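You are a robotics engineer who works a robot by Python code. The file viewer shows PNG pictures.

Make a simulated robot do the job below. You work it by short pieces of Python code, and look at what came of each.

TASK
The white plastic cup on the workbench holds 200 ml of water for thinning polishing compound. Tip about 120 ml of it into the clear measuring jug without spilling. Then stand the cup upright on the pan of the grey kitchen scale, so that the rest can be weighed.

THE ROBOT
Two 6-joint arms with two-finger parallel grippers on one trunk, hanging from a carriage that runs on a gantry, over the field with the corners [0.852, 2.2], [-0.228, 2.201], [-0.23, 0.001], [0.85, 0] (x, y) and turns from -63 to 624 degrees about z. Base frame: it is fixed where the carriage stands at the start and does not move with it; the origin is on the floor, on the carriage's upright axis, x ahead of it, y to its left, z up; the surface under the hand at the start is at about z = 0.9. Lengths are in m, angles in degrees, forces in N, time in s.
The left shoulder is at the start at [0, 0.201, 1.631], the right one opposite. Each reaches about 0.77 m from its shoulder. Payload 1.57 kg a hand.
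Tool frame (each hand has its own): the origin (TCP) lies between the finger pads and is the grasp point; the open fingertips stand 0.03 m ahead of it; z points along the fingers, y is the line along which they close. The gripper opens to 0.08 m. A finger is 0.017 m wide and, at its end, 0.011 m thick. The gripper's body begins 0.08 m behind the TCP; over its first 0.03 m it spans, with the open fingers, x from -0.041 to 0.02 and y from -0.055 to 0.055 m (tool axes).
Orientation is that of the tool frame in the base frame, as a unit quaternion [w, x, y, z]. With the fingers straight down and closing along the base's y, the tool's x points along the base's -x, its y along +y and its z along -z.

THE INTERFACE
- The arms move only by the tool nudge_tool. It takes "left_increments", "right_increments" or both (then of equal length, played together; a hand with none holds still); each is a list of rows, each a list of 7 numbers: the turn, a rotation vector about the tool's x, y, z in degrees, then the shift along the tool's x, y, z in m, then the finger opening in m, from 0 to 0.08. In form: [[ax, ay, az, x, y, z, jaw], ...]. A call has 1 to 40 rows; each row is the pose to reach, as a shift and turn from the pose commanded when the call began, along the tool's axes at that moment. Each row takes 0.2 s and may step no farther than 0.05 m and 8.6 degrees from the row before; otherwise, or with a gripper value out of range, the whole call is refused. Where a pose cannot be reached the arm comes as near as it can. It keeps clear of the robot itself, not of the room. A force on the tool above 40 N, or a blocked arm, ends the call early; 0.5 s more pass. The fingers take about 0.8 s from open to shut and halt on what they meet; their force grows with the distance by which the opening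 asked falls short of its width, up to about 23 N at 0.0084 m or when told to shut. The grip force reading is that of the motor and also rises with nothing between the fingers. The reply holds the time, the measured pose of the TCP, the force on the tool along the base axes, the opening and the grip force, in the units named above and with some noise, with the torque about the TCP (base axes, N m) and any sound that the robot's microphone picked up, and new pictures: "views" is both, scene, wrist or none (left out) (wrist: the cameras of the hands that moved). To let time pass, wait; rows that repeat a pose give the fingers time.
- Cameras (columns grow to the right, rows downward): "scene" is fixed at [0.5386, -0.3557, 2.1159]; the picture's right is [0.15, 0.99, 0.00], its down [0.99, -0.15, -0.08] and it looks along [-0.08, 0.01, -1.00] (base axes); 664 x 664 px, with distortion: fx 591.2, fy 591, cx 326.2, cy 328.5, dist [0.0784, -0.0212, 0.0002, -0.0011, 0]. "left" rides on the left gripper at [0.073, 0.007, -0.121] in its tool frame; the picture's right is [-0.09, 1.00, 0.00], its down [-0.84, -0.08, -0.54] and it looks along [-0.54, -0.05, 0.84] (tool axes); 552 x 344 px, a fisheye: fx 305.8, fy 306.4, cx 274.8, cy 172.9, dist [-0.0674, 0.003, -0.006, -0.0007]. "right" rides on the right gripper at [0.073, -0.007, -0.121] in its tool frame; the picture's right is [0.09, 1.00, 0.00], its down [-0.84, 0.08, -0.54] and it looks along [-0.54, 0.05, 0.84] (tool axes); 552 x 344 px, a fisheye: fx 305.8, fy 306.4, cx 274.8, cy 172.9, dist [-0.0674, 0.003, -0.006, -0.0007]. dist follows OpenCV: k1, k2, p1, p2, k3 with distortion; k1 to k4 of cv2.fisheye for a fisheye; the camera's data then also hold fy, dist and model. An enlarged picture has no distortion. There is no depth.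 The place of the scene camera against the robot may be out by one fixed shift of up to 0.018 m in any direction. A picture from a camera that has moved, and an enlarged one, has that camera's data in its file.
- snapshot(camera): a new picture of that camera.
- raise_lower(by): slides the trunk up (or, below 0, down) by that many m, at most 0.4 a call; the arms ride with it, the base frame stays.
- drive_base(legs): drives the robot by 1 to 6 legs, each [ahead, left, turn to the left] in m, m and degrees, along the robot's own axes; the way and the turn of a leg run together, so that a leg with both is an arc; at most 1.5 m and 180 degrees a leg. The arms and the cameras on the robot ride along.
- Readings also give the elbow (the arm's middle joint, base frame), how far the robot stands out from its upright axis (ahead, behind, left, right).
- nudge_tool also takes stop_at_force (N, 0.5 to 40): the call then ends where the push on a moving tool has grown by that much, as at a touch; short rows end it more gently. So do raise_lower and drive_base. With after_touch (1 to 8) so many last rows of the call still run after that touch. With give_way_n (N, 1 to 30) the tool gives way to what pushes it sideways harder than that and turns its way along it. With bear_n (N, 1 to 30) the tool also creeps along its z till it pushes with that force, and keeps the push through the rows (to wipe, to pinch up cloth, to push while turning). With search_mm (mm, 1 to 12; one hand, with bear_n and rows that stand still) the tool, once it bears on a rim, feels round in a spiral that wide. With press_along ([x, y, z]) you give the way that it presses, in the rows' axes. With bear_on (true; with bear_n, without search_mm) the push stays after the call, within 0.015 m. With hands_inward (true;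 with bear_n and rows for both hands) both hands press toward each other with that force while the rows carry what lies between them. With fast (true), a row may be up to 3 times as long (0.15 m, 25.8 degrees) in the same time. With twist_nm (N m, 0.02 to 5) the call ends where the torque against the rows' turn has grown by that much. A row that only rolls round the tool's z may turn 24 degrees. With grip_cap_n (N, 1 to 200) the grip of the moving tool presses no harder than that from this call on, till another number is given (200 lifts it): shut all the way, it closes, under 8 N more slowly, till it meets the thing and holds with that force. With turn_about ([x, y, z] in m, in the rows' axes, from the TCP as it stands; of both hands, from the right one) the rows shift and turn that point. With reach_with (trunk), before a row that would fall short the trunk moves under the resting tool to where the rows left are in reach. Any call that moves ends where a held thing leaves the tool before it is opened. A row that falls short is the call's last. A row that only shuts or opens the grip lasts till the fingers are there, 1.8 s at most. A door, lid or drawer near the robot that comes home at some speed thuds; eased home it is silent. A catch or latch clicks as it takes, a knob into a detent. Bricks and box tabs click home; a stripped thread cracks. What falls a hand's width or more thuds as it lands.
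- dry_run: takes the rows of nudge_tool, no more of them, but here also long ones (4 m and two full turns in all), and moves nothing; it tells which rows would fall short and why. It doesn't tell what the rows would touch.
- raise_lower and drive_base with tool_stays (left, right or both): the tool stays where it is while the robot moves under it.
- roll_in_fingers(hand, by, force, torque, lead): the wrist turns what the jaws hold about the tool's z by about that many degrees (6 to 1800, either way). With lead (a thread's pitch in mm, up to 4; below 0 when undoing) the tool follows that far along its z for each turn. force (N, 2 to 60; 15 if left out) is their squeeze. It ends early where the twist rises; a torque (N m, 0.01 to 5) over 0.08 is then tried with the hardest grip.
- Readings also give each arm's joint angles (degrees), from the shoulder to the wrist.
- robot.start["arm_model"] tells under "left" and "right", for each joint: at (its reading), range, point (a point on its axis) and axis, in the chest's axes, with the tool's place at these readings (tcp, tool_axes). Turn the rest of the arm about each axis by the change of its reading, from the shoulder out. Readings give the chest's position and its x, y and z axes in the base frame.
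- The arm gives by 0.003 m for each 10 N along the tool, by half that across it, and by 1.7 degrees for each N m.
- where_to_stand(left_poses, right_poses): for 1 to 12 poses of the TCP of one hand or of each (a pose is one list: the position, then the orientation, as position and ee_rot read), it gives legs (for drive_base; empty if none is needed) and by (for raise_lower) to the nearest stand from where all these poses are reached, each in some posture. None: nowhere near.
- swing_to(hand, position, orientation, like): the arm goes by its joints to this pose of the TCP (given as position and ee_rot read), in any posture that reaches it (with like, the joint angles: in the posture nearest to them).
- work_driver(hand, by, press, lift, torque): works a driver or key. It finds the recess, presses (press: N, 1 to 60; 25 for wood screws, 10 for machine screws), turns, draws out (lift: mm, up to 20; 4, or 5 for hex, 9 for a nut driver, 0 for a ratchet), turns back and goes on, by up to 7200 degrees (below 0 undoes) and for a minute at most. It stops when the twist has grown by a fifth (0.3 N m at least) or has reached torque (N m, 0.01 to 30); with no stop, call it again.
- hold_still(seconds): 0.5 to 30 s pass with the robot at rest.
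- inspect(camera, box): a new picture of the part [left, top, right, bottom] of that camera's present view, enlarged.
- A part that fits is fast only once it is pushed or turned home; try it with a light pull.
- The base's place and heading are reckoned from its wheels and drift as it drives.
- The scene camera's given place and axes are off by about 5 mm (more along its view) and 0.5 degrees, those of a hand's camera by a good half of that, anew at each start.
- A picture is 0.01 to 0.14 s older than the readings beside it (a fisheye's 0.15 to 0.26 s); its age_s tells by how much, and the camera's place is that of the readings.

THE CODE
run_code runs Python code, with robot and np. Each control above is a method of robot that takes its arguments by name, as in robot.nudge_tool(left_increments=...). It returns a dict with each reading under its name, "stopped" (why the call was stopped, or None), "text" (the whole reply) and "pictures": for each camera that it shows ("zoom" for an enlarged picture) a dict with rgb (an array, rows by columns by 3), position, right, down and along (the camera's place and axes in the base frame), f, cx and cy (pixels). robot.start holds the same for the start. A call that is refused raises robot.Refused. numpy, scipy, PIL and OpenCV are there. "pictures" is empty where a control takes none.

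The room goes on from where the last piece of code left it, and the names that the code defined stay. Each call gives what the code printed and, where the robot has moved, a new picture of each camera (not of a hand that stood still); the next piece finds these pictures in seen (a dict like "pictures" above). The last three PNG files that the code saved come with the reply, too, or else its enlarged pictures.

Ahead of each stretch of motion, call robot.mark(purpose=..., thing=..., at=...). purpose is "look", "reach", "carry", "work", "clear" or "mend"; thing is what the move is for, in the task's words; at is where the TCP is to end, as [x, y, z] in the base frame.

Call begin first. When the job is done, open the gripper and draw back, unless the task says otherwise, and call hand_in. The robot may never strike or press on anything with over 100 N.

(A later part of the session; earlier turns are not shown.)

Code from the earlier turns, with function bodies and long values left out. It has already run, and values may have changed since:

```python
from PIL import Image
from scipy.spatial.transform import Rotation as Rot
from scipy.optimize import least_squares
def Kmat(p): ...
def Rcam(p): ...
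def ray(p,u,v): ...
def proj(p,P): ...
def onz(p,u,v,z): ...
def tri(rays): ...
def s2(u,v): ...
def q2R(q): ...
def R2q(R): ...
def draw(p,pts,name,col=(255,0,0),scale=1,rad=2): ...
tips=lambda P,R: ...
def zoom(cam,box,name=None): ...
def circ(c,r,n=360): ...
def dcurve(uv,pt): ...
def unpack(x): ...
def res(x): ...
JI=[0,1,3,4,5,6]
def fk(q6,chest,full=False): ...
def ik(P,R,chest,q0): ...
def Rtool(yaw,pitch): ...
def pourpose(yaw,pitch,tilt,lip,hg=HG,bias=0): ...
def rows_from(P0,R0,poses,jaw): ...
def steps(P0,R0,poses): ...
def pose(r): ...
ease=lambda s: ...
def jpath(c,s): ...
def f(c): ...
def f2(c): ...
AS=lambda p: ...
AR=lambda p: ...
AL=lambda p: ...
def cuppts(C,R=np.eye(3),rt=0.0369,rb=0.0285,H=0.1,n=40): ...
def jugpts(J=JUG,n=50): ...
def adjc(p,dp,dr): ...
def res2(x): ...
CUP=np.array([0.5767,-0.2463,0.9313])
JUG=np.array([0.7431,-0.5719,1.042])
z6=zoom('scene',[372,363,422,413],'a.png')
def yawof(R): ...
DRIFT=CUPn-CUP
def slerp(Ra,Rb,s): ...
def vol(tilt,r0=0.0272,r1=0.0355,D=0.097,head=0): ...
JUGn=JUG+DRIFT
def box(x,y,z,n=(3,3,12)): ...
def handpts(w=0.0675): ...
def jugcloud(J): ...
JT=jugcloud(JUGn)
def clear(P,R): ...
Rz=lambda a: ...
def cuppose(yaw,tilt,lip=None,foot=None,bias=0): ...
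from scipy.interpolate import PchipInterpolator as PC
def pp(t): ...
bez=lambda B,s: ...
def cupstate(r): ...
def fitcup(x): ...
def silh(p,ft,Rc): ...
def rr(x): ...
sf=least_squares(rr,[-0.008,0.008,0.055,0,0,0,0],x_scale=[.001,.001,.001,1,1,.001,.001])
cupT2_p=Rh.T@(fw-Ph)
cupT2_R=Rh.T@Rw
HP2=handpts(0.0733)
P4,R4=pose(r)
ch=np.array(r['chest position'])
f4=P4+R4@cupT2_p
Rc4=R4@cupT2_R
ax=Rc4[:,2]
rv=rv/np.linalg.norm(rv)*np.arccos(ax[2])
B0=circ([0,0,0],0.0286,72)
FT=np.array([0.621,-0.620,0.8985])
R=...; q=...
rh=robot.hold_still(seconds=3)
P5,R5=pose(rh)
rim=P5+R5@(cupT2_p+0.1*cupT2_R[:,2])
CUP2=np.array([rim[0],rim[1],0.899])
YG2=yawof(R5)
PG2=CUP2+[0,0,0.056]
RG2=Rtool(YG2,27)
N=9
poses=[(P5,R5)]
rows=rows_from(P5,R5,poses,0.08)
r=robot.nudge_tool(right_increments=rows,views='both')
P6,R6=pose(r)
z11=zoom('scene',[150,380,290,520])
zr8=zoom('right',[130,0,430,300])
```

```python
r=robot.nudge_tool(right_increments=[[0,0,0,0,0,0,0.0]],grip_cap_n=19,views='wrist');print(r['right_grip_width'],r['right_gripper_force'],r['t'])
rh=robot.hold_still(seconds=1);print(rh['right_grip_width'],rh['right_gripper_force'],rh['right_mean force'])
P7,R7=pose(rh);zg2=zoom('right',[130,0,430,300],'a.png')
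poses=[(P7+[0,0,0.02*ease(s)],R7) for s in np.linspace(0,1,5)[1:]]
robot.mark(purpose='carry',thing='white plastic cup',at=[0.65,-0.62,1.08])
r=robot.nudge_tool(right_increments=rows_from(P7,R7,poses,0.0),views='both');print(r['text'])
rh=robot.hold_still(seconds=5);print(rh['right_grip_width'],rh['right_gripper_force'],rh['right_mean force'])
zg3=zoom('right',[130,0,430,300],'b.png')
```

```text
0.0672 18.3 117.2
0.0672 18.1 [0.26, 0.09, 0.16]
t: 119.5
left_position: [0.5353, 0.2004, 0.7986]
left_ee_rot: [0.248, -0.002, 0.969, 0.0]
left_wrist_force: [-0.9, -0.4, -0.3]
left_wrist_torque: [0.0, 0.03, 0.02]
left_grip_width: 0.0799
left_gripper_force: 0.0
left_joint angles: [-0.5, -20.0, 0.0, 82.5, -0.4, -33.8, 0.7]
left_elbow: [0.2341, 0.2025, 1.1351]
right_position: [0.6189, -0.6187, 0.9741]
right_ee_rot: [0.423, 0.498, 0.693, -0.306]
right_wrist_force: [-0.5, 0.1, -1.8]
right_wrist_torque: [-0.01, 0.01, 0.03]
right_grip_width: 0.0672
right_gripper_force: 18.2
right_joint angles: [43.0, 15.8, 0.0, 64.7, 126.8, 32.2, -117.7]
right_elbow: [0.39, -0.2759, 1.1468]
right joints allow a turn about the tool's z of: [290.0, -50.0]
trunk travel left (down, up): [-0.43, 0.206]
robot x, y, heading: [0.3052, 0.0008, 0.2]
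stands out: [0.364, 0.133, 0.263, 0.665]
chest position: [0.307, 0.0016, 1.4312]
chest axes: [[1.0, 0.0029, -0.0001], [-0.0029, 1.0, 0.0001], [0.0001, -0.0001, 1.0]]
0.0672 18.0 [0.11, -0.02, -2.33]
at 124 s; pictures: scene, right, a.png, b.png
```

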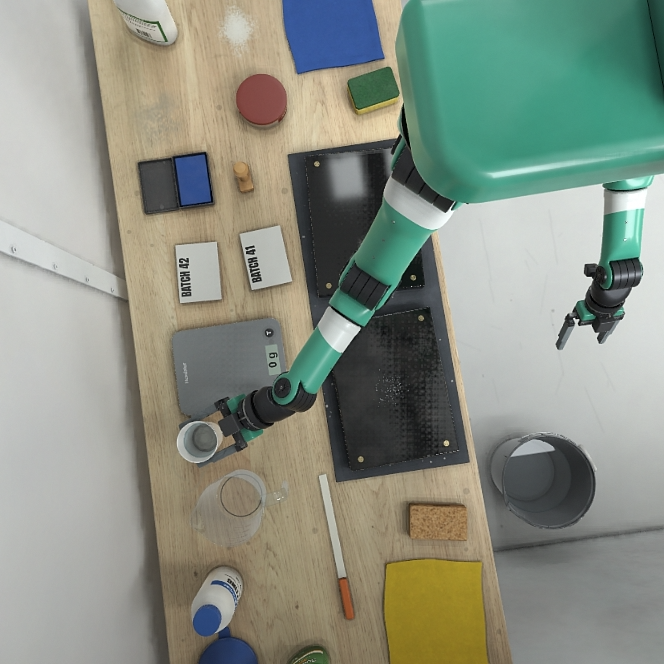

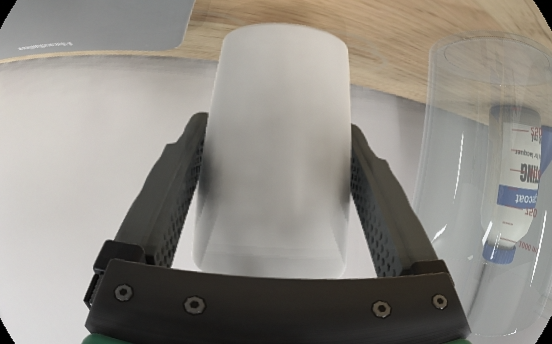

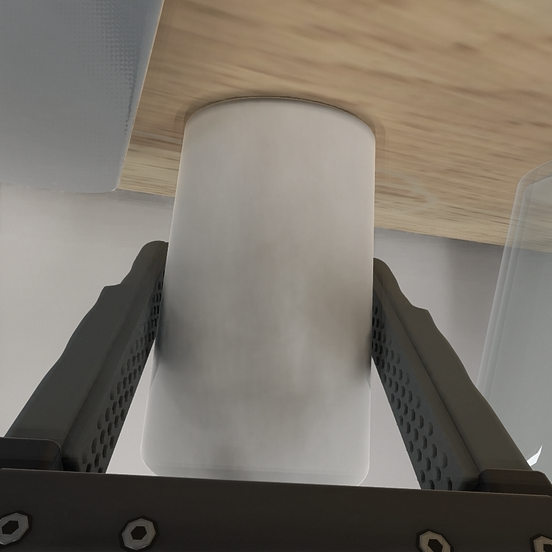

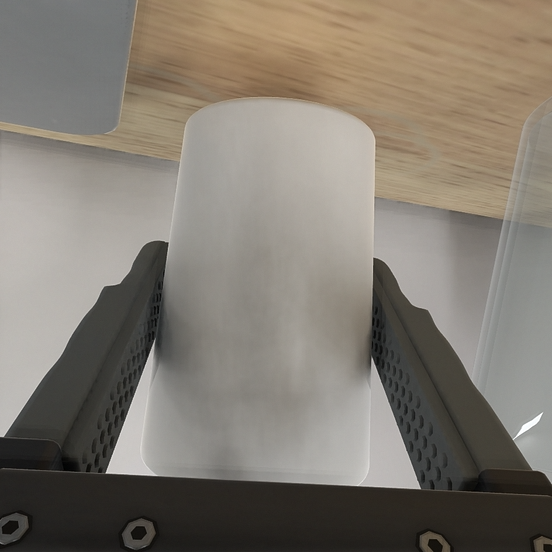

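```python
cupT_p=R7.T@(CUP2-P7);cupT_R=R7.T@np.eye(3);Rg=R7;YG=yawof(R7);print(cupT_p,YG,P7-CUP2)
HPTS=handpts(0.0672)
CPTS=np.concatenate([circ([0,0,z],0.0286+0.084*z,48) for z in np.linspace(0,0.1,26)])@cupT_R.T+cupT_p
P8,R8=pose(rh)
for chz in (1.4312,1.47):
  ch=np.array([0.307,0.0016,chz])
  for YP in (-68,-74):
    d=np.array([np.cos(np.radians(YP+90)),np.sin(np.radians(YP+90)),0]);q=np.array(rh['right_joint angles'])[JI]
    print(chz,YP)
    for t in (0,20,30,40,50,60,68):
        P,R=pp(t);q,e=ik(P,R,ch,q);print('  ',t,np.round(q),round(e,1),np.round(clear(P,R),3))
    for z in (0.99,0.915):
        q,e=ik(*cuppose(-90,0,foot=np.array([0.49,-0.56,z])),ch,np.array([40,0,80,125,38,-110.]));print('   scale',z,np.round(q),round(e,1))
zr9=zoom('right',[380,10,552,344]);draw(AR(zr9),jugpts(JUGn,90),'a.png',rad=1)
```

```text
[0.0485 0.0009 0.0242] -71.52915799611097 [-0.0005 -0.0007  0.0542]
1.4312 -68
   0 [  42.   15.   86.  147.   46. -143.] 0.0 [0.02  0.008]
   20 [  36.   19.   83.  133.   55. -150.] 0.0 [0.025 0.012]
   30 [  33.   22.   79.  125.   59. -153.] 0.0 [0.022 0.01 ]
   40 [  30.   25.   72.  118.   62. -155.] 0.0 [0.021 0.009]
   50 [  28.   28.   66.  111.   64. -156.] 0.0 [0.023 0.01 ]
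   60 [  27.   30.   59.  104.   66. -158.] 0.0 [0.026 0.008]
   68 [  26.   33.   52.   99.   67. -159.] 0.0 [0.029 0.011]
   scale 0.99 [  42.   -5.  108.  131.   62. -124.] 0.0
   scale 0.915 [  42.   -4.   89.  121.   51. -107.] 0.0
1.4312 -74
   0 [  38.   15.   86.  138.   52. -133.] 0.0 [0.02  0.008]
   20 [  33.   20.   81.  127.   62. -143.] 0.0 [0.025 0.012]
   30 [  30.   24.   75.  121.   66. -146.] 0.0 [0.022 0.01 ]
   40 [  27.   28.   67.  115.   69. -149.] 0.0 [0.021 0.009]
   50 [  26.   31.   60.  108.   71. -151.] 0.0 [0.023 0.01 ]
   60 [  25.   35.   50.  102.   73. -152.] 0.0 [0.026 0.008]
   68 [  24.   38.   42.   97.   74. -153.] 0.0 [0.029 0.011]
   scale 0.99 [  42.   -5.  108.  131.   62. -124.] 0.0
   scale 0.915 [  42.   -4.   89.  121.   51. -107.] 0.0
1.47 -68
   0 [  42.   15.   77.  141.   39. -135.] 0.0 [0.02  0.008]
   20 [  36.   19.   74.  128.   49. -141.] 0.0 [0.025 0.012]
   30 [  33.   23.   69.  120.   54. -143.] 0.0 [0.022 0.01 ]
   40 [  30.   26.   61.  113.   58. -144.] 0.0 [0.021 0.009]
   50 [  28.   30.   53.  105.   61. -145.] 0.0 [0.023 0.01 ]
   60 [  27.   34.   43.   98.   63. -144.] 0.0 [0.026 0.008]
   68 [  26.   38.   31.   92.   66. -143.] 0.0 [0.029 0.011]
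   scale 0.99 [  42.   -5.   98.  126.   56. -116.] 0.0
   scale 0.915 [ 42.  -1.  76. 113.  46. -95.] 0.0
1.47 -74
   0 [  38.   16.   77.  132.   46. -124.] 0.0 [0.02  0.008]
   20 [  33.   21.   72.  123.   56. -134.] 0.0 [0.025 0.012]
   30 [  30.   25.   65.  117.   61. -137.] 0.0 [0.022 0.01 ]
   40 [  27.   30.   56.  110.   65. -138.] 0.0 [0.021 0.009]
   50 [  26.   34.   45.  104.   67. -138.] 0.0 [0.023 0.01 ]
   60 [  25.   41.   28.   97.   70. -136.] 0.0 [0.026 0.008]
   68 [  24.   47.   14.   92.   71. -133.] 4.5 [0.029 0.011]
   scale 0.99 [  42.   -5.   98.  126.   56. -116.] 0.0
   scale 0.915 [ 42.  -1.  76. 113.  46. -95.] 0.0
at 124 s; pictures: a.png
```

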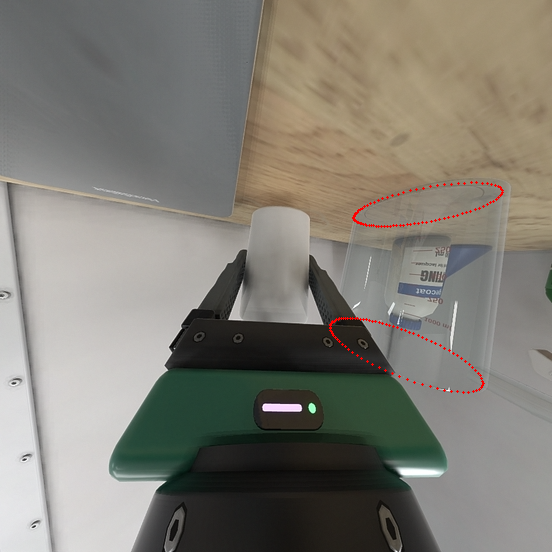

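```python
ch=np.array(rh['chest position']);YP=-72;d=np.array([np.cos(np.radians(YP+90)),np.sin(np.radians(YP+90)),0])
T0=28;Pe,Re=pp(T0);foot_e=Pe+Re@cupT_p;f8=P8+R8@cupT_p;print(f8,foot_e)
B=[f8,f8+[0,0,0.07],foot_e+[-0.012,-0.004,-0.005],foot_e]
N=15;poses=[];q=np.array(rh['right_joint angles'])[JI];mc=1
for s in np.linspace(0,1,N+1)[1:]:
    e=ease(s);t=T0*ease(np.clip((s-0.35)/0.65,0,1))
    P,R=cuppose(YG+(YP-YG)*e,t,foot=bez(B,e));poses.append((P,R));q,er=ik(P,R,ch,q);mc=min(mc,*clear(P,R))
    print(P,round(t),np.round(clear(P,R),3),np.round(q),round(er,1))
rows=rows_from(P8,R8,poses,0.0);dr=robot.dry_run(right_increments=rows)['text'];print(dr,mc)
if mc>0.007 and 'every row' in dr:
    robot.mark(purpose='carry',thing='white plastic cup',at=list(map(float,Pe)))
    r=robot.nudge_tool(right_increments=rows,views='both');print(r['text'])
    rh=robot.hold_still(seconds=30);print(rh['right_mean force'],rh['right_position'],rh['right_grip_width'],cupstate(rh)[2:]);F2=np.array(rh['right_mean force'])
    ft,Rc,_,_=cupstate(rh)
    z9=zoom('scene',[150,410,300,560]);draw(AS(z9),np.r_[cuppts(ft-DRIFT+[0.001,0,0],Rc),jugpts(JUG)],'b.png',rad=1)
    s=robot.snapshot(camera='right')['pictures']['right'];draw(AR(s),np.r_[cuppts(ft,Rc),jugpts(JUGn)],'c.png',scale=2,rad=1)
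    zg4=zoom('right',[130,0,430,300],'a.png')
```

```text
[ 0.6194 -0.6181  0.92  ] [ 0.6291 -0.6115  1.0368]
[ 0.6189 -0.6188  0.9769] 0 [0.039 0.028] [  43.   15.   66.  128.   33. -119.] 0.0
[ 0.6189 -0.6187  0.9842] 0 [0.038 0.027] [  43.   15.   69.  130.   34. -122.] 0.0
[ 0.6189 -0.6187  0.9951] 0 [0.038 0.026] [  43.   14.   72.  133.   36. -126.] 0.0
[ 0.6188 -0.6185  1.0084] 0 [0.039 0.025] [  43.   14.   76.  137.   39. -130.] 0.0
[ 0.6188 -0.6183  1.0228] 0 [0.04  0.024] [  43.   13.   80.  139.   41. -133.] 0.0
[ 0.6192 -0.6177  1.0373] 0 [0.04  0.023] [  43.   13.   84.  141.   44. -137.] 0.0
[ 0.6212 -0.6166  1.0508] 2 [0.039 0.022] [  42.   14.   86.  141.   48. -139.] 0.0
[ 0.6245 -0.615   1.0625] 5 [0.038 0.021] [  40.   15.   88.  140.   51. -142.] 0.0
[ 0.6288 -0.6131  1.0719] 9 [0.036 0.021] [  39.   16.   88.  138.   55. -144.] 0.0
[ 0.6339 -0.6111  1.0785] 13 [0.034 0.021] [  37.   17.   87.  135.   57. -145.] 0.0
[ 0.6392 -0.609   1.0827] 18 [0.031 0.019] [  35.   19.   85.  132.   60. -146.] 0.0
[ 0.6444 -0.6072  1.0847] 22 [0.028 0.016] [  34.   20.   83.  129.   61. -147.] 0.0
[ 0.6488 -0.6057  1.0853] 25 [0.025 0.013] [  32.   22.   80.  126.   62. -148.] 0.0
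[ 0.6518 -0.6047  1.0852] 27 [0.023 0.011] [  32.   23.   78.  124.   63. -148.] 0.0
[ 0.6529 -0.6043  1.085 ] 28 [0.022 0.01 ] [  31.   23.   78.  124.   63. -148.] 0.0
every row is in reach 0.010316011285191216
t: 128.0
left_position: [0.5352, 0.2004, 0.7985]
left_ee_rot: [0.248, -0.002, 0.969, 0.0]
left_wrist_force: [0.7, 0.3, 0.2]
left_wrist_torque: [-0.02, 0.02, 0.01]
left_grip_width: 0.0799
left_gripper_force: 0.1
left_joint angles: [-0.5, -20.0, 0.0, 82.5, -0.4, -33.8, 0.7]
left_elbow: [0.2341, 0.2025, 1.1351]
right_position: [0.6543, -0.6065, 1.0854]
right_ee_rot: [0.29, 0.384, 0.745, -0.462]
right_wrist_force: [0.0, -0.1, -2.2]
right_wrist_torque: [0.0, -0.02, 0.02]
right_grip_width: 0.0672
right_gripper_force: 18.2
right_joint angles: [31.7, 23.2, 0.0, 77.5, 124.1, 62.9, -147.7]
right_elbow: [0.4328, -0.2766, 1.1688]
right joints allow a turn about the tool's z of: [320.0, -20.0]
trunk travel left (down, up): [-0.43, 0.206]
robot x, y, heading: [0.3052, 0.0008, 0.2]
stands out: [0.391, 0.133, 0.263, 0.65]
chest position: [0.307, 0.0016, 1.4312]
chest axes: [[1.0, 0.0029, -0.0001], [-0.0029, 1.0, 0.0001], [0.0001, -0.0001, 1.0]]
[-0.02, 0.0, -2.1] [0.654, -0.6067, 1.0851] 0.0672 (np.float64(27.482768885260906), np.float64(17.821063654342517))
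at 159 s; pictures: scene, right, b.png, c.png, a.png
```

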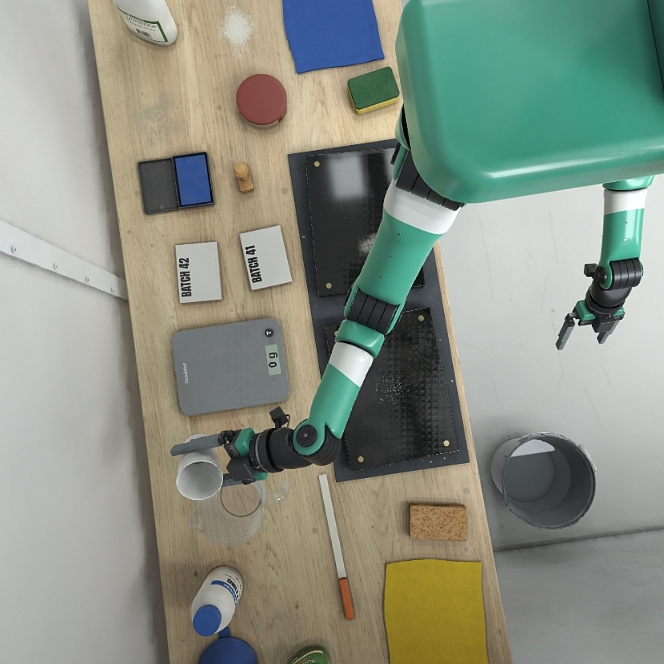

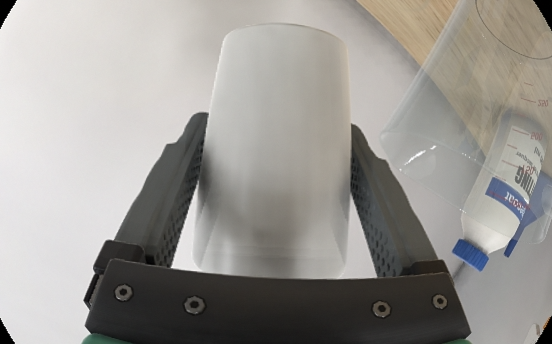

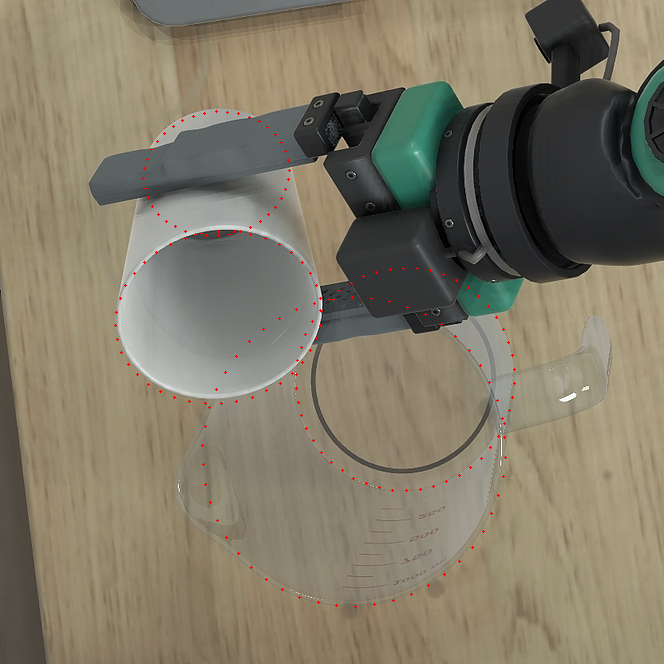

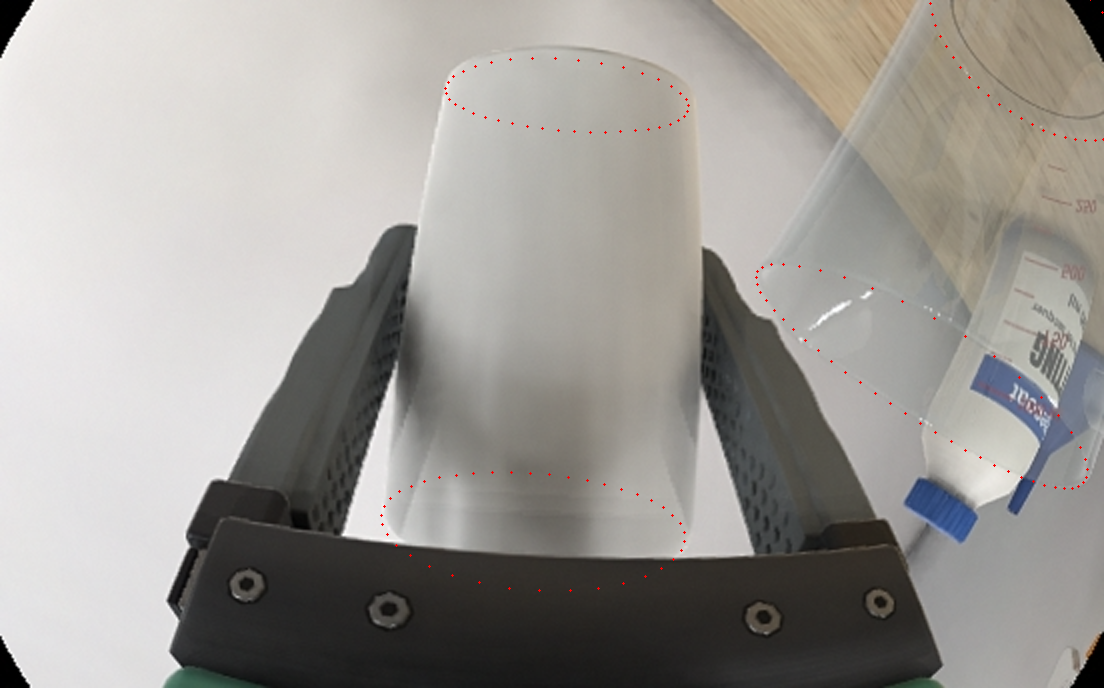

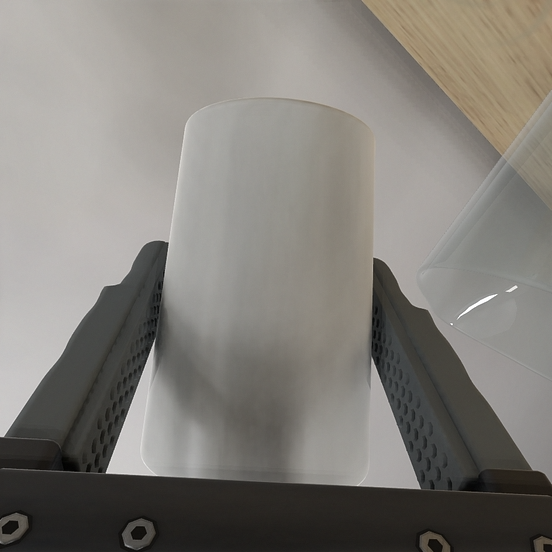

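```python
z12=zoom('scene',[168,445,232,509],'a.png')
im=z12['rgb'].astype(float);im=np.clip((im-110)*2.2,0,255).astype(np.uint8);Image.fromarray(im).save('b.png')
FF=[F2]
for i in range(2):
    rh=robot.hold_still(seconds=30);FF.append(rh['right_mean force']);print(rh['right_mean force'],rh['left_mean force'],cupstate(rh)[2:])
print(np.mean(FF,0))
```

```text
[0.01, -0.02, -2.15] [-0.03, -0.02, 0.02] (np.float64(27.482768885260906), np.float64(17.821063654342517))
[-0.02, 0.03, -2.15] [0.02, -0.01, 0.04] (np.float64(27.482768885260906), np.float64(17.821063654342517))
[-0.01    0.0033 -2.1333]
at 219 s; pictures: scene, a.png, b.png
```

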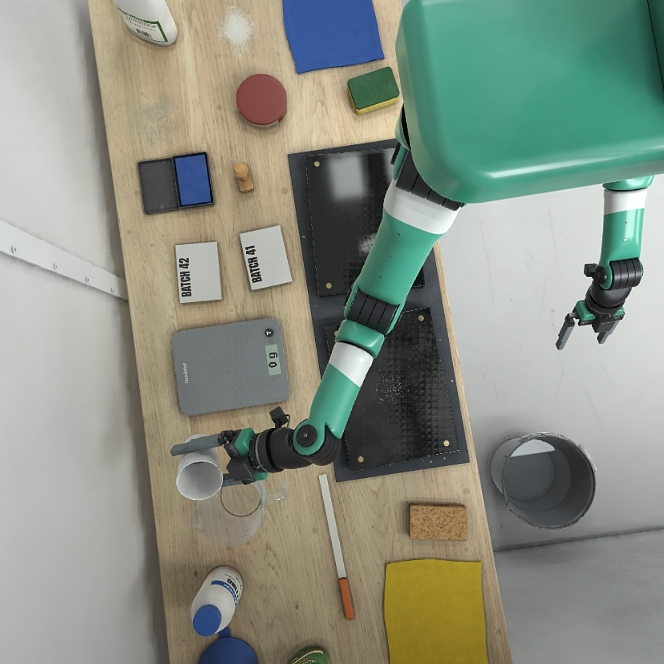

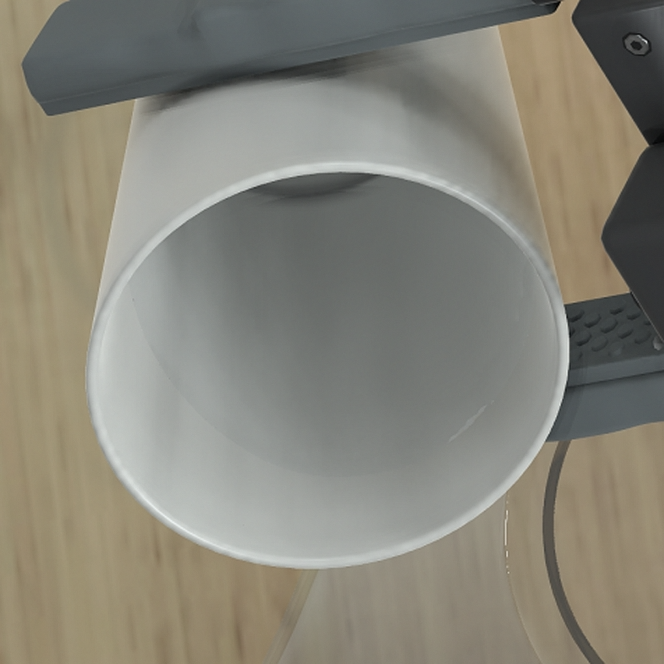

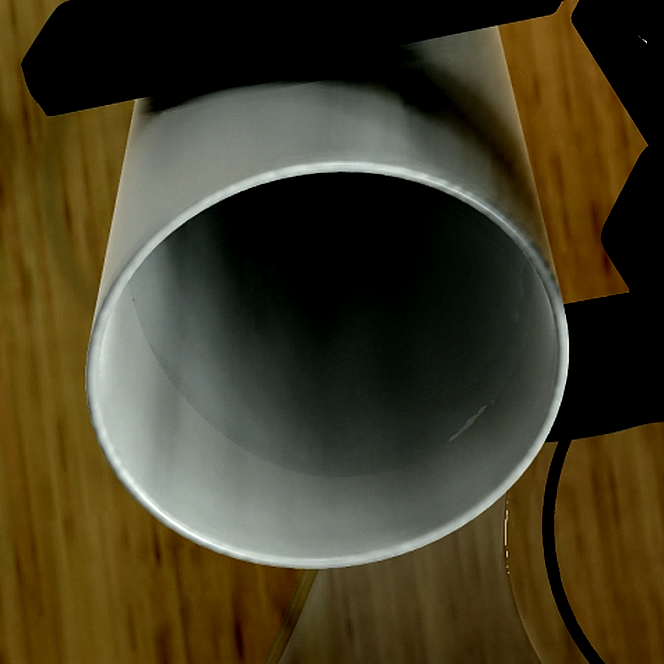

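```python
ft,Rc,tl,az=cupstate(rh)
def rimfit(x):
    uv=proj(AS(z12),circ([0,0,0.1],0.037,360)@Rc.T+ft-DRIFT+[x[0],x[1],0])
    return [dcurve(uv,np.array(p,float)) for p in [(85,380),(320,569),(568,345),(340,161),(150,520),(500,498),(480,200),(180,212)]]
so=least_squares(rimfit,[0,0],x_scale=.001);print(so.x,so.fun)
off=-DRIFT+[so.x[0],so.x[1],0]
def wedge(ft,Rc,zl,r0=0.0272,r1=0.0355,n=240):
    a=np.linspace(0,2*np.pi,n,endpoint=False);u=np.c_[np.cos(a),np.sin(a),0*a]
    A_=(u*r0+[0,0,0.003])@Rc.T+ft;B_=(u*r1+[0,0,0.1])@Rc.T+ft
    s=(zl-A_[:,2])/(B_[:,2]-A_[:,2]);return A_+(B_-A_)*s[:,None]
zlip=(circ([0,0,0.1],0.0355)@Rc.T+ft)[:,2].min()
for hd in (0.008,0.011,0.014,0.017,0.02):
    uv=proj(AS(z12),wedge(ft,Rc,zlip-hd)+off)
    print(hd,round(vol(tl,head=-hd)),np.round([dcurve(uv,np.array(p,float)) for p in [(340,477),(240,455),(165,378),(133,298),(470,424),(520,310)]],1))
for zl_ in (0.065,0.068,0.071,0.074):
    uv=proj(AS(z6),wedge(CUP,np.eye(3),CUP[2]+zl_));uv2=proj(AS(z6),circ(CUP+[0,0,0.1],0.037))
    print(zl_,round(vol(0.01,head=zl_-0.1)),(uv.min(0)+uv.max(0))/2-(uv2.min(0)+uv2.max(0))/2,(uv.max(0)-uv.min(0))/2,(uv2.max(0)-uv2.min(0))/2)
```

```text
[-0.0007  0.0003] [ 1.219  -0.4828 -0.2818 -2.4632 -3.7994 -1.1275 -1.1883 -0.901 ]
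0.008 201 [34.7 22.  16.8 11.8 29.6 22.4]
0.011 189 [20.   9.6  8.7  7.5 18.8 18.6]
0.014 178 [ 5.4 -2.9  0.1  2.7  7.6 14.3]
0.017 167 [ -9.1 -15.5  -8.8  -2.5  -3.9   9.3]
0.02 156 [-23.5 -28.3 -18.   -8.2 -15.6   3.7]
0.065 174 [-29.6224  -6.0982] [231.2535 232.3354] [271.8061 273.0928]
0.068 184 [-27.1569  -5.5961] [233.7117 234.8062] [271.8061 273.0928]
0.071 194 [-24.6779  -5.0911] [236.1833 237.2904] [271.8061 273.0928]
0.074 205 [-22.1854  -4.5833] [238.6683 239.7883] [271.8061 273.0928]
at 219 s; pictures: none, as the robot has not moved
```

```python
FFULL=np.mean([2.17,2.10,2.15,2.15])
P9,R9=pose(rh);t0=cupstate(rh)[2];TM=65.5
prof=PC([0,0.4,1.0,1.6,3.0,4.4,5.0,5.4],[t0,t0+2.5,38.5,44.5,53.5,62,65,TM])
tl_=[float(prof(0.2*i)) for i in range(1,28)]+[TM]*7+[TM-(TM-52)*ease(s) for s in np.linspace(0,1,7)[1:]]
dP=P9-pp(t0)[0];print(len(tl_),dP,np.round(tl_,1))
poses=[(pp(t)[0]+dP*max(0,1-i/6),pp(t)[1]) for i,t in enumerate(tl_)]
print(min(min(clear(*p)) for p in poses),steps(P9,R9,poses).max(0))
rows=rows_from(P9,R9,poses,0.0);dr=robot.dry_run(right_increments=rows)['text'];print(dr)
if 'every row' in dr:
    robot.mark(purpose='work',thing='tip water from the white plastic cup into the clear measuring jug',at=list(map(float,poses[-1][0])))
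    r=robot.nudge_tool(right_increments=rows,views='both');print(r['text'])
    rh=robot.hold_still(seconds=30);print(rh['right_mean force'],rh['right_position'],rh['right_grip_width'],cupstate(rh)[2:])
    print('poured ml',(FFULL+rh['right_mean force'][2])/9.81*1000)
    z13=zoom('scene',[150,410,300,560],'a.png')
    z14=zoom('right',[350,30,552,232],'b.png')
```

```text
40 [ 0.0018 -0.0022  0.0006] [28.5 30.  32.4 35.6 38.5 40.7 42.7 44.5 46.  47.4 48.7 49.9 51.1 52.3
 53.5 54.8 56.  57.3 58.5 59.7 60.9 62.  63.2 64.3 65.  65.3 65.5 65.5
 65.5 65.5 65.5 65.5 65.5 65.5 64.5 62.  58.8 55.5 53.  52. ]
0.007981873809861326 [0.004 3.25 ]
every row is in reach
t: 227.0
left_position: [0.5353, 0.2003, 0.7985]
left_ee_rot: [0.248, -0.002, 0.969, 0.0]
left_wrist_force: [-0.5, 0.3, 0.4]
left_wrist_torque: [-0.01, 0.03, 0.01]
left_grip_width: 0.0799
left_gripper_force: 0.1
left_joint angles: [-0.5, -20.0, 0.0, 82.5, -0.3, -33.8, 0.7]
left_elbow: [0.2341, 0.2025, 1.1351]
right_position: [0.6684, -0.5984, 1.0946]
right_ee_rot: [0.158, 0.262, 0.756, -0.579]
right_wrist_force: [-0.2, -0.5, 0.0]
right_wrist_torque: [0.01, 0.0, 0.01]
right_grip_width: 0.0672
right_gripper_force: 17.5
right_joint angles: [26.4, 30.7, 0.0, 60.4, 107.8, 69.1, -153.3]
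right_elbow: [0.4746, -0.2792, 1.188]
right joints allow a turn about the tool's z of: [320.0, -20.0]
trunk travel left (down, up): [-0.43, 0.206]
robot x, y, heading: [0.3052, 0.0008, 0.2]
stands out: [0.417, 0.133, 0.263, 0.64]
chest position: [0.307, 0.0016, 1.4312]
chest axes: [[1.0, 0.0029, -0.0001], [-0.0029, 1.0, 0.0001], [0.0001, -0.0001, 1.0]]
[-0.04, 0.03, -1.31] [0.6684, -0.5984, 1.0944] 0.0672 (np.float64(52.196801782895676), np.float64(18.073597980297805))
poured ml 84.8623853211009
at 258 s; pictures: scene, right, a.png, b.png
```

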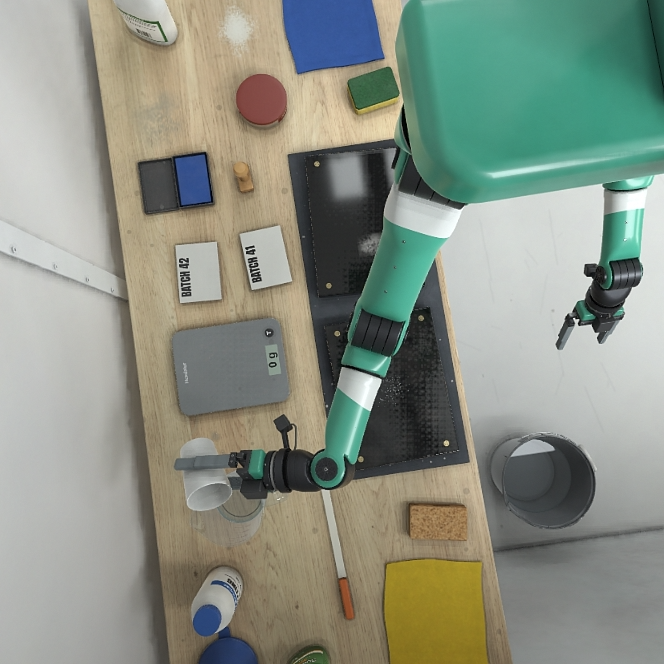

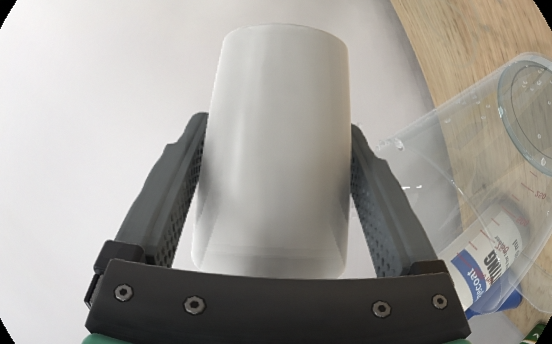

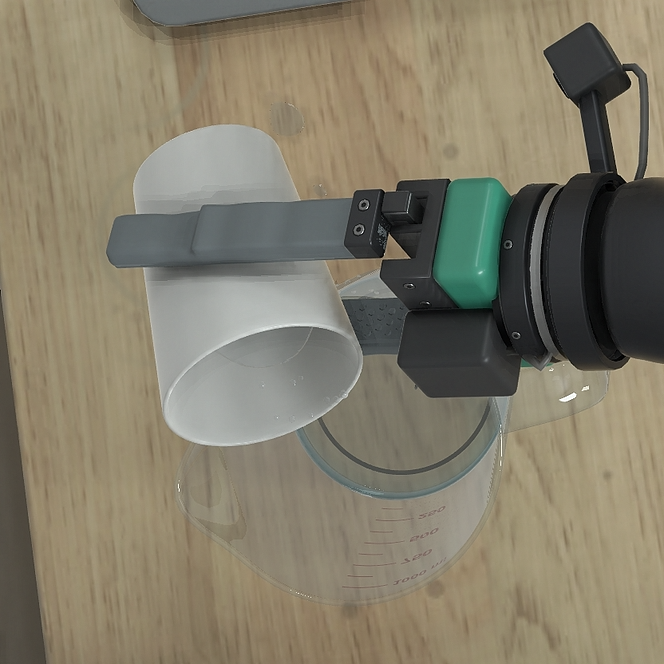

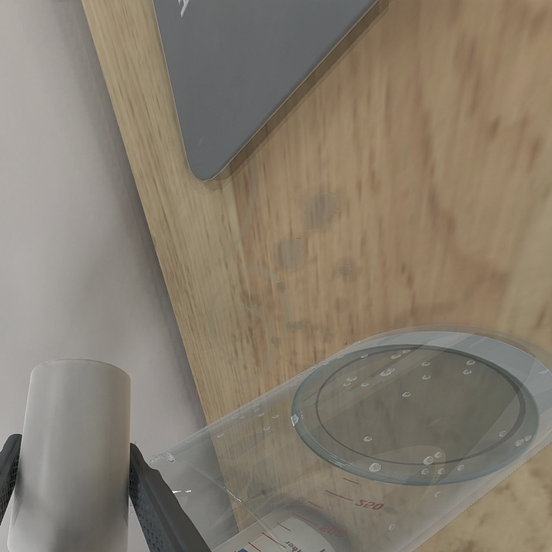

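```python
FP=[-rh['right_mean force'][2]]
for i in range(2):
    rh=robot.hold_still(seconds=30);FP.append(-rh['right_mean force'][2])
print(FP,(FFULL-np.mean(FP))/9.81*1000)
print('spots',onz(AS(z13),288,115,0.899)+DRIFT,onz(AS(z13),318,190,0.899)+DRIFT)
for p in[(320,210),(290,252),(345,270),(295,326),(260,275),(252,308)]: print(p,onz(AR(z14),*p,0.899))
z15=zoom('right',[440,15,530,105],'a.png')
z16=zoom('right',[470,80,552,200],'b.png')
z17=zoom('scene',[180,470,280,550],'c.png')
```

```text
[1.31, 1.31, 1.26] 86.56133197417603
spots [ 0.6225 -0.6094  0.899 ] [ 0.6578 -0.6005  0.899 ]
(320, 210) [ 0.6211 -0.6086  0.899 ]
(290, 252) [ 0.6331 -0.6248  0.899 ]
(345, 270) [ 0.6549 -0.598   0.899 ]
(295, 326) [ 0.6788 -0.6257  0.899 ]
(260, 275) [ 0.6376 -0.6453  0.899 ]
(252, 308) [ 0.6571 -0.6551  0.899 ]
at 318 s; pictures: scene, a.png, b.png, c.png
```

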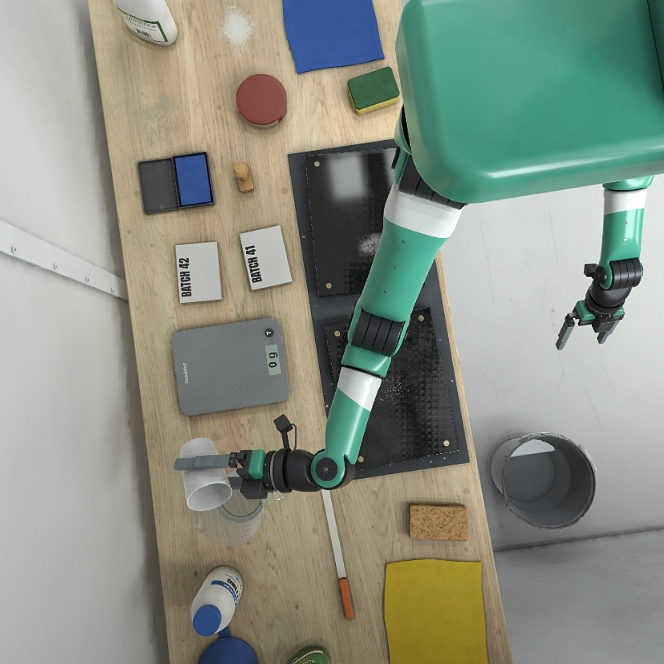

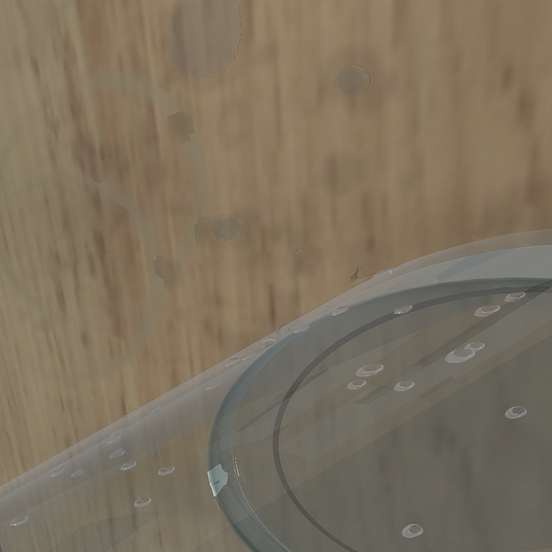

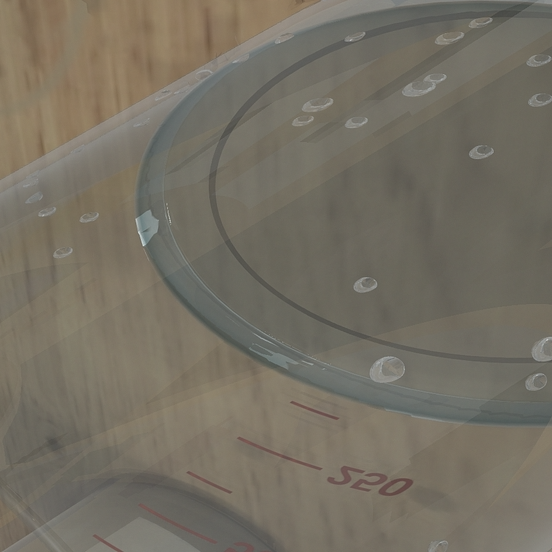

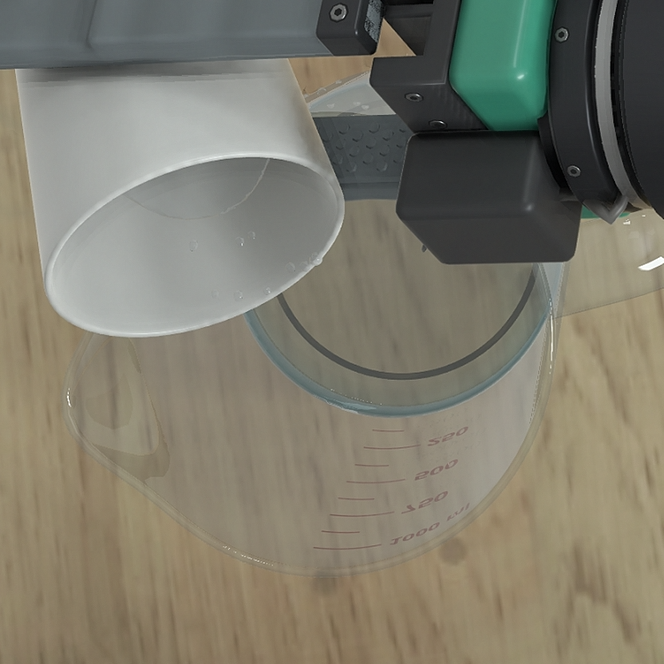

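```python
def oncone(p,u,v,C,dr=0,far=True):
    o,dv=ray(p,u,v);ts=np.linspace(0.05,1.4,27001);X=o+ts[:,None]*dv
    g=np.hypot(X[:,0]-C[0],X[:,1]-C[1])-(0.0493+0.076*(X[:,2]-0.8983)+dr);i=np.where((g[:-1]<0)&(g[1:]>=0))[0]
    return X[i[0]] if len(i) else None
# water circle from both cameras
def wf(x):
    o=[]
    uv=proj(AR(z16),circ([x[0]+DRIFT[0]+x[4],x[1]+DRIFT[1]+x[5],x[2]],x[3]))
    for p in[(136,215),(158,290),(230,352),(330,396),(450,421),(545,425),(150,150),(200,92),(300,33)]: o.append(dcurve(uv,np.array(p,float))/2)
    uv=proj(AS(z17),circ([x[0],x[1],x[2]],x[3]))
    for p in[(245,317),(275,368),(330,404),(390,416),(450,405),(510,367),(548,310)]: o.append(dcurve(uv,np.array(p,float))/1)
    return o+[(x[0]-JUG[0])/0.0004,(x[1]-JUG[1])/0.0004,x[4]/0.003,x[5]/0.003]
sw=least_squares(wf,[JUG[0],JUG[1],0.915,0.048,0,0],x_scale=.001);print(sw.x,np.round(sw.fun,1))
C_=sw.x[:2]+DRIFT[:2]+sw.x[4:]
for n,p in[(125,(314,410)),(250,(280,453)),(375,(210,482)),(500,(190,523))]: print(n,[oncone(AR(z16),*p,C_,dr)[2].round(4) for dr in(0,-0.002)])
for n,p in[(125,(388,430)),(250,(390,447)),(375,(372,465)),(500,(373,482)),(750,(362,514)),(1000,(347,548))]: print(n,[oncone(AS(z17),*p,sw.x[:2],dr)[2].round(4) for dr in(0,-0.002)])
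ft,Rc,tl,az=cupstate(rh)
def rimfit(x):
    uv=proj(AS(z17),circ([0,0,0.1],0.037,360)@Rc.T+ft-DRIFT+[x[0],x[1],0])
    return [dcurve(uv,np.array(p,float)) for p in [(44,290),(130,337),(250,310),(345,205),(260,152),(130,186),(320,262)]]
so=least_squares(rimfit,[0,0],x_scale=.001);print(so.x,so.fun);off=-DRIFT+[so.x[0],so.x[1],0]
zlip=(circ([0,0,0.1],0.0355)@Rc.T+ft)[:,2].min()
for hd in (0.006,0.008,0.01,0.012,0.014):
    uv=proj(AS(z17),wedge(ft,Rc,zlip-hd)+off)
    print(hd,round(vol(tl,head=-hd)),np.round([dcurve(uv,np.array(p,float)) for p in [(130,199),(165,215),(205,218),(245,200),(268,162)]],1))
```

```text
[ 0.7435 -0.5732  0.9154  0.0485 -0.0031  0.0012] [ 0.9 -2.9 -1.2  0.6  1.5  1.5  1.7  2.1 -1.3  0.2 -2.7 -0.8  0.3  1.1
  0.3 -0.4  1.  -3.3 -1.   0.4]
125 [np.float64(0.9189), np.float64(0.9206)]
250 [np.float64(0.9344), np.float64(0.936)]
375 [np.float64(0.95), np.float64(0.9514)]
500 [np.float64(0.963), np.float64(0.9643)]
125 [np.float64(0.9211), np.float64(0.9274)]
250 [np.float64(0.9363), np.float64(0.9426)]
375 [np.float64(0.9517), np.float64(0.9577)]
500 [np.float64(0.9659), np.float64(0.972)]
750 [np.float64(0.9919), np.float64(0.9979)]
1000 [np.float64(1.018), np.float64(1.0239)]
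[-0.0003 -0.0007] [-0.9903 -0.144  -0.4844  0.0571 -1.6125  0.3012 -0.9432]
0.006 116 [33.1 42.7 54.5 44.2 29.2]
0.008 106 [25.8 33.2 41.9 34.9 23.7]
0.01 97 [18.  23.2 29.  24.7 17.5]
0.012 87 [ 9.7 12.7 16.  13.6 10.6]
0.014 78 [1.  1.8 3.  2.  2.9]
at 318 s; pictures: none, as the robot has not moved
```

```python
from scipy.optimize import brentq
from scipy.interpolate import RegularGridInterpolator as RGI
tg=np.arange(20,86,1.0);hg=np.arange(-0.04,0.0251,0.001)
VT=np.array([[vol(t,head=h_) for h_ in hg] for t in tg])
def head(t,V):
    i=min(int(t-20),len(tg)-2);f_=t-20-i;row=VT[i]*(1-f_)+VT[i+1]*f_;return np.interp(V,row,hg)
def sim(tl,t_start,V,k,h0,Cd,ex):
    ts=np.arange(0,0.2*len(tl)+0.6,0.02);th=np.interp(ts,0.2*np.arange(len(tl)+1),[t_start]+list(tl));Qs=[]
    for t in th:
        hh=max(0,head(t,V/k)-h0)*1000;Qq=Cd*0.6*25*(hh/5)**ex;V-=Qq*0.02;Qs.append(Qq)
    return V,np.array(Qs)
def prof2(TM2,hold):
    p=PC([0,0.2,0.6,1.0,1.4,1.6],[52.2,54,61.5,68,TM2-0.6,TM2])
    return [float(p(0.2*i)) for i in range(1,9)]+[TM2]*hold+[TM2-2.5,TM2-8,TM2-14,TM2-18,TM2-20]
mods=[]
for V0,k in[(200,1),(200,1.075),(200,1.15),(177,1),(170,0.96)]:
  for h0 in(0,0.0015,0.003):
    for ex in(1.5,2):
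        g=lambda lc:V0-sim(tl_,t0,V0,k,h0,np.exp(lc),ex)[0]-86.5
        if g(-4)*g(2.5)<0: mods.append((V0,k,h0,np.exp(brentq(g,-4,2.5,xtol=.01)),ex))
for m in mods:
    print(np.round(m,4),[round(m[0]-sim(prof2(T,hd),52.2,m[0]-86.5,*m[1:])[0]) for T,hd in[(72,7),(72,5),(73,5),(74,3),(75,3),(76,2)]])
for t in(66,70,73,76):
    q,e=ik(*pp(t),ch,np.array([26,33,52,99,70,-155.]));print(t,np.round(q),round(e,1),np.round(clear(*pp(t)),4))
```

```text
[200.    1.    0.    0.4   1.5] [124, 119, 122, 120, 122, 121]
[200.       1.       0.       0.2902   2.    ] [123, 119, 122, 120, 124, 123]
[200.       1.       0.0015   0.5239   1.5   ] [123, 119, 122, 120, 123, 122]
[200.       1.       0.0015   0.4157   2.    ] [122, 119, 123, 121, 125, 125]
[200.       1.       0.003    0.7308   1.5   ] [123, 119, 123, 121, 124, 124]
[200.      1.      0.003   0.653   2.   ] [122, 119, 123, 123, 127, 127]
[200.       1.075    0.       0.5423   1.5   ] [126, 121, 125, 122, 125, 124]
[200.       1.075    0.       0.4251   2.    ] [125, 121, 125, 123, 127, 127]
[200.       1.075    0.0015   0.7495   1.5   ] [125, 121, 125, 123, 127, 126]
[200.       1.075    0.0015   0.6609   2.    ] [125, 121, 126, 125, 129, 129]
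[200.      1.075   0.003   1.148   1.5  ] [125, 121, 126, 125, 129, 129]
[200.      1.075   0.003   1.197   2.   ] [124, 122, 126, 127, 132, 133]
[200.       1.15     0.       0.7344   1.5   ] [127, 123, 127, 125, 128, 128]
[200.       1.15     0.       0.6314   2.    ] [127, 123, 128, 127, 131, 131]
[200.       1.15     0.0015   1.0982   1.5   ] [127, 123, 128, 126, 131, 131]
[200.       1.15     0.0015   1.0945   2.    ] [127, 123, 129, 129, 134, 135]
[200.       1.15     0.003    1.9874   1.5   ] [127, 124, 129, 129, 134, 135]
[200.       1.15     0.003    2.5732   2.    ] [127, 125, 130, 132, 138, 140]
[177.       1.       0.       0.9366   1.5   ] [121, 118, 122, 121, 124, 124]
[177.      1.      0.      0.918   2.   ] [121, 118, 122, 123, 127, 128]
[177.       1.       0.0015   1.6485   1.5   ] [121, 118, 123, 123, 127, 128]
[177.       1.       0.0015   2.0861   2.    ] [121, 119, 124, 125, 130, 132]
[177.       1.       0.003    8.5067   1.5   ] [121, 121, 126, 129, 134, 138]
[170.       0.96     0.       1.0952   1.5   ] [119, 117, 121, 120, 124, 124]
[170.      0.96    0.      1.164   2.   ] [119, 117, 121, 122, 126, 127]
[170.       0.96     0.0015   2.2848   1.5   ] [119, 117, 122, 123, 127, 129]
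[170.       0.96     0.0015   3.4898   2.    ] [119, 118, 123, 125, 129, 132]
66 [  25.   35.   48.   99.   71. -155.] 0.0 [0.0278 0.0097]
70 [  24.   37.   44.   96.   72. -155.] 0.0 [0.0295 0.0116]
73 [  24.   38.   40.   95.   73. -155.] 0.0 [0.0308 0.0132]
76 [  24.   40.   37.   93.   74. -155.] 0.0 [0.0324 0.0151]
at 318 s; pictures: none, as the robot has not moved
```

```python
P10,R10=pose(rh);t1=cupstate(rh)[2];tl2=prof2(72,5);print(np.round(tl2,1))
poses=[pp(t) for t in tl2];print(P10-pp(t1)[0],min(min(clear(*p)) for p in poses),steps(P10,R10,poses).max(0))
rows=rows_from(P10,R10,poses,0.0);dr=robot.dry_run(right_increments=rows)['text'];print(dr)
if 'every row' in dr:
    robot.mark(purpose='work',thing='tip water from the white plastic cup into the clear measuring jug',at=list(map(float,poses[-1][0])))
    r=robot.nudge_tool(right_increments=rows,views='both');print(r['text'])
    FP2=[]
    for i in range(2):
        rh=robot.hold_still(seconds=30);FP2.append(-rh['right_mean force'][2])
    print(FP2,'poured ml',(FFULL-np.mean(FP2))/9.81*1000,cupstate(rh)[2:])
    z18=zoom('scene',[150,410,300,560],'a.png')
    z19=zoom('right',[350,30,552,232],'b.png')
    z20=zoom('right',[470,80,552,200],'c.png')
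```

```text
[54.  57.5 61.5 65.1 68.  70.  71.4 72.  72.  72.  72.  72.  72.  69.5
 64.  58.  54.  52. ]
[ 0.0003  0.001  -0.001 ] 0.007978630576747943 [0.0037 6.    ]
every row is in reach
t: 322.1
left_position: [0.5353, 0.2003, 0.7985]
left_ee_rot: [0.248, -0.002, 0.969, 0.0]
left_wrist_force: [0.3, 0.7, 0.4]
left_wrist_torque: [-0.03, 0.05, -0.03]
left_grip_width: 0.0799
left_gripper_force: 0.1
left_joint angles: [-0.5, -20.0, 0.0, 82.5, -0.3, -33.8, 0.7]
left_elbow: [0.2341, 0.2025, 1.1351]
right_position: [0.6679, -0.5995, 1.0972]
right_ee_rot: [0.156, 0.265, 0.754, -0.581]
right_wrist_force: [-0.3, 0.2, -1.6]
right_wrist_torque: [0.0, 0.0, 0.03]
right_grip_width: 0.0671
right_gripper_force: 17.4
right_joint angles: [26.4, 30.8, 0.0, 60.5, 107.8, 69.3, -153.3]
right_elbow: [0.4746, -0.2808, 1.1897]
right joints allow a turn about the tool's z of: [320.0, -20.0]
trunk travel left (down, up): [-0.43, 0.206]
robot x, y, heading: [0.3052, 0.0008, 0.2]
stands out: [0.418, 0.133, 0.263, 0.641]
chest position: [0.3071, 0.0016, 1.4312]
chest axes: [[1.0, 0.0029, 0.0], [-0.0029, 1.0, 0.0001], [0.0, -0.0001, 1.0]]
[0.98, 0.95] poured ml 120.03058103975536 (np.float64(52.25380806757527), np.float64(17.72668487306314))
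at 382 s; pictures: scene, a.png, b.png, c.png
```

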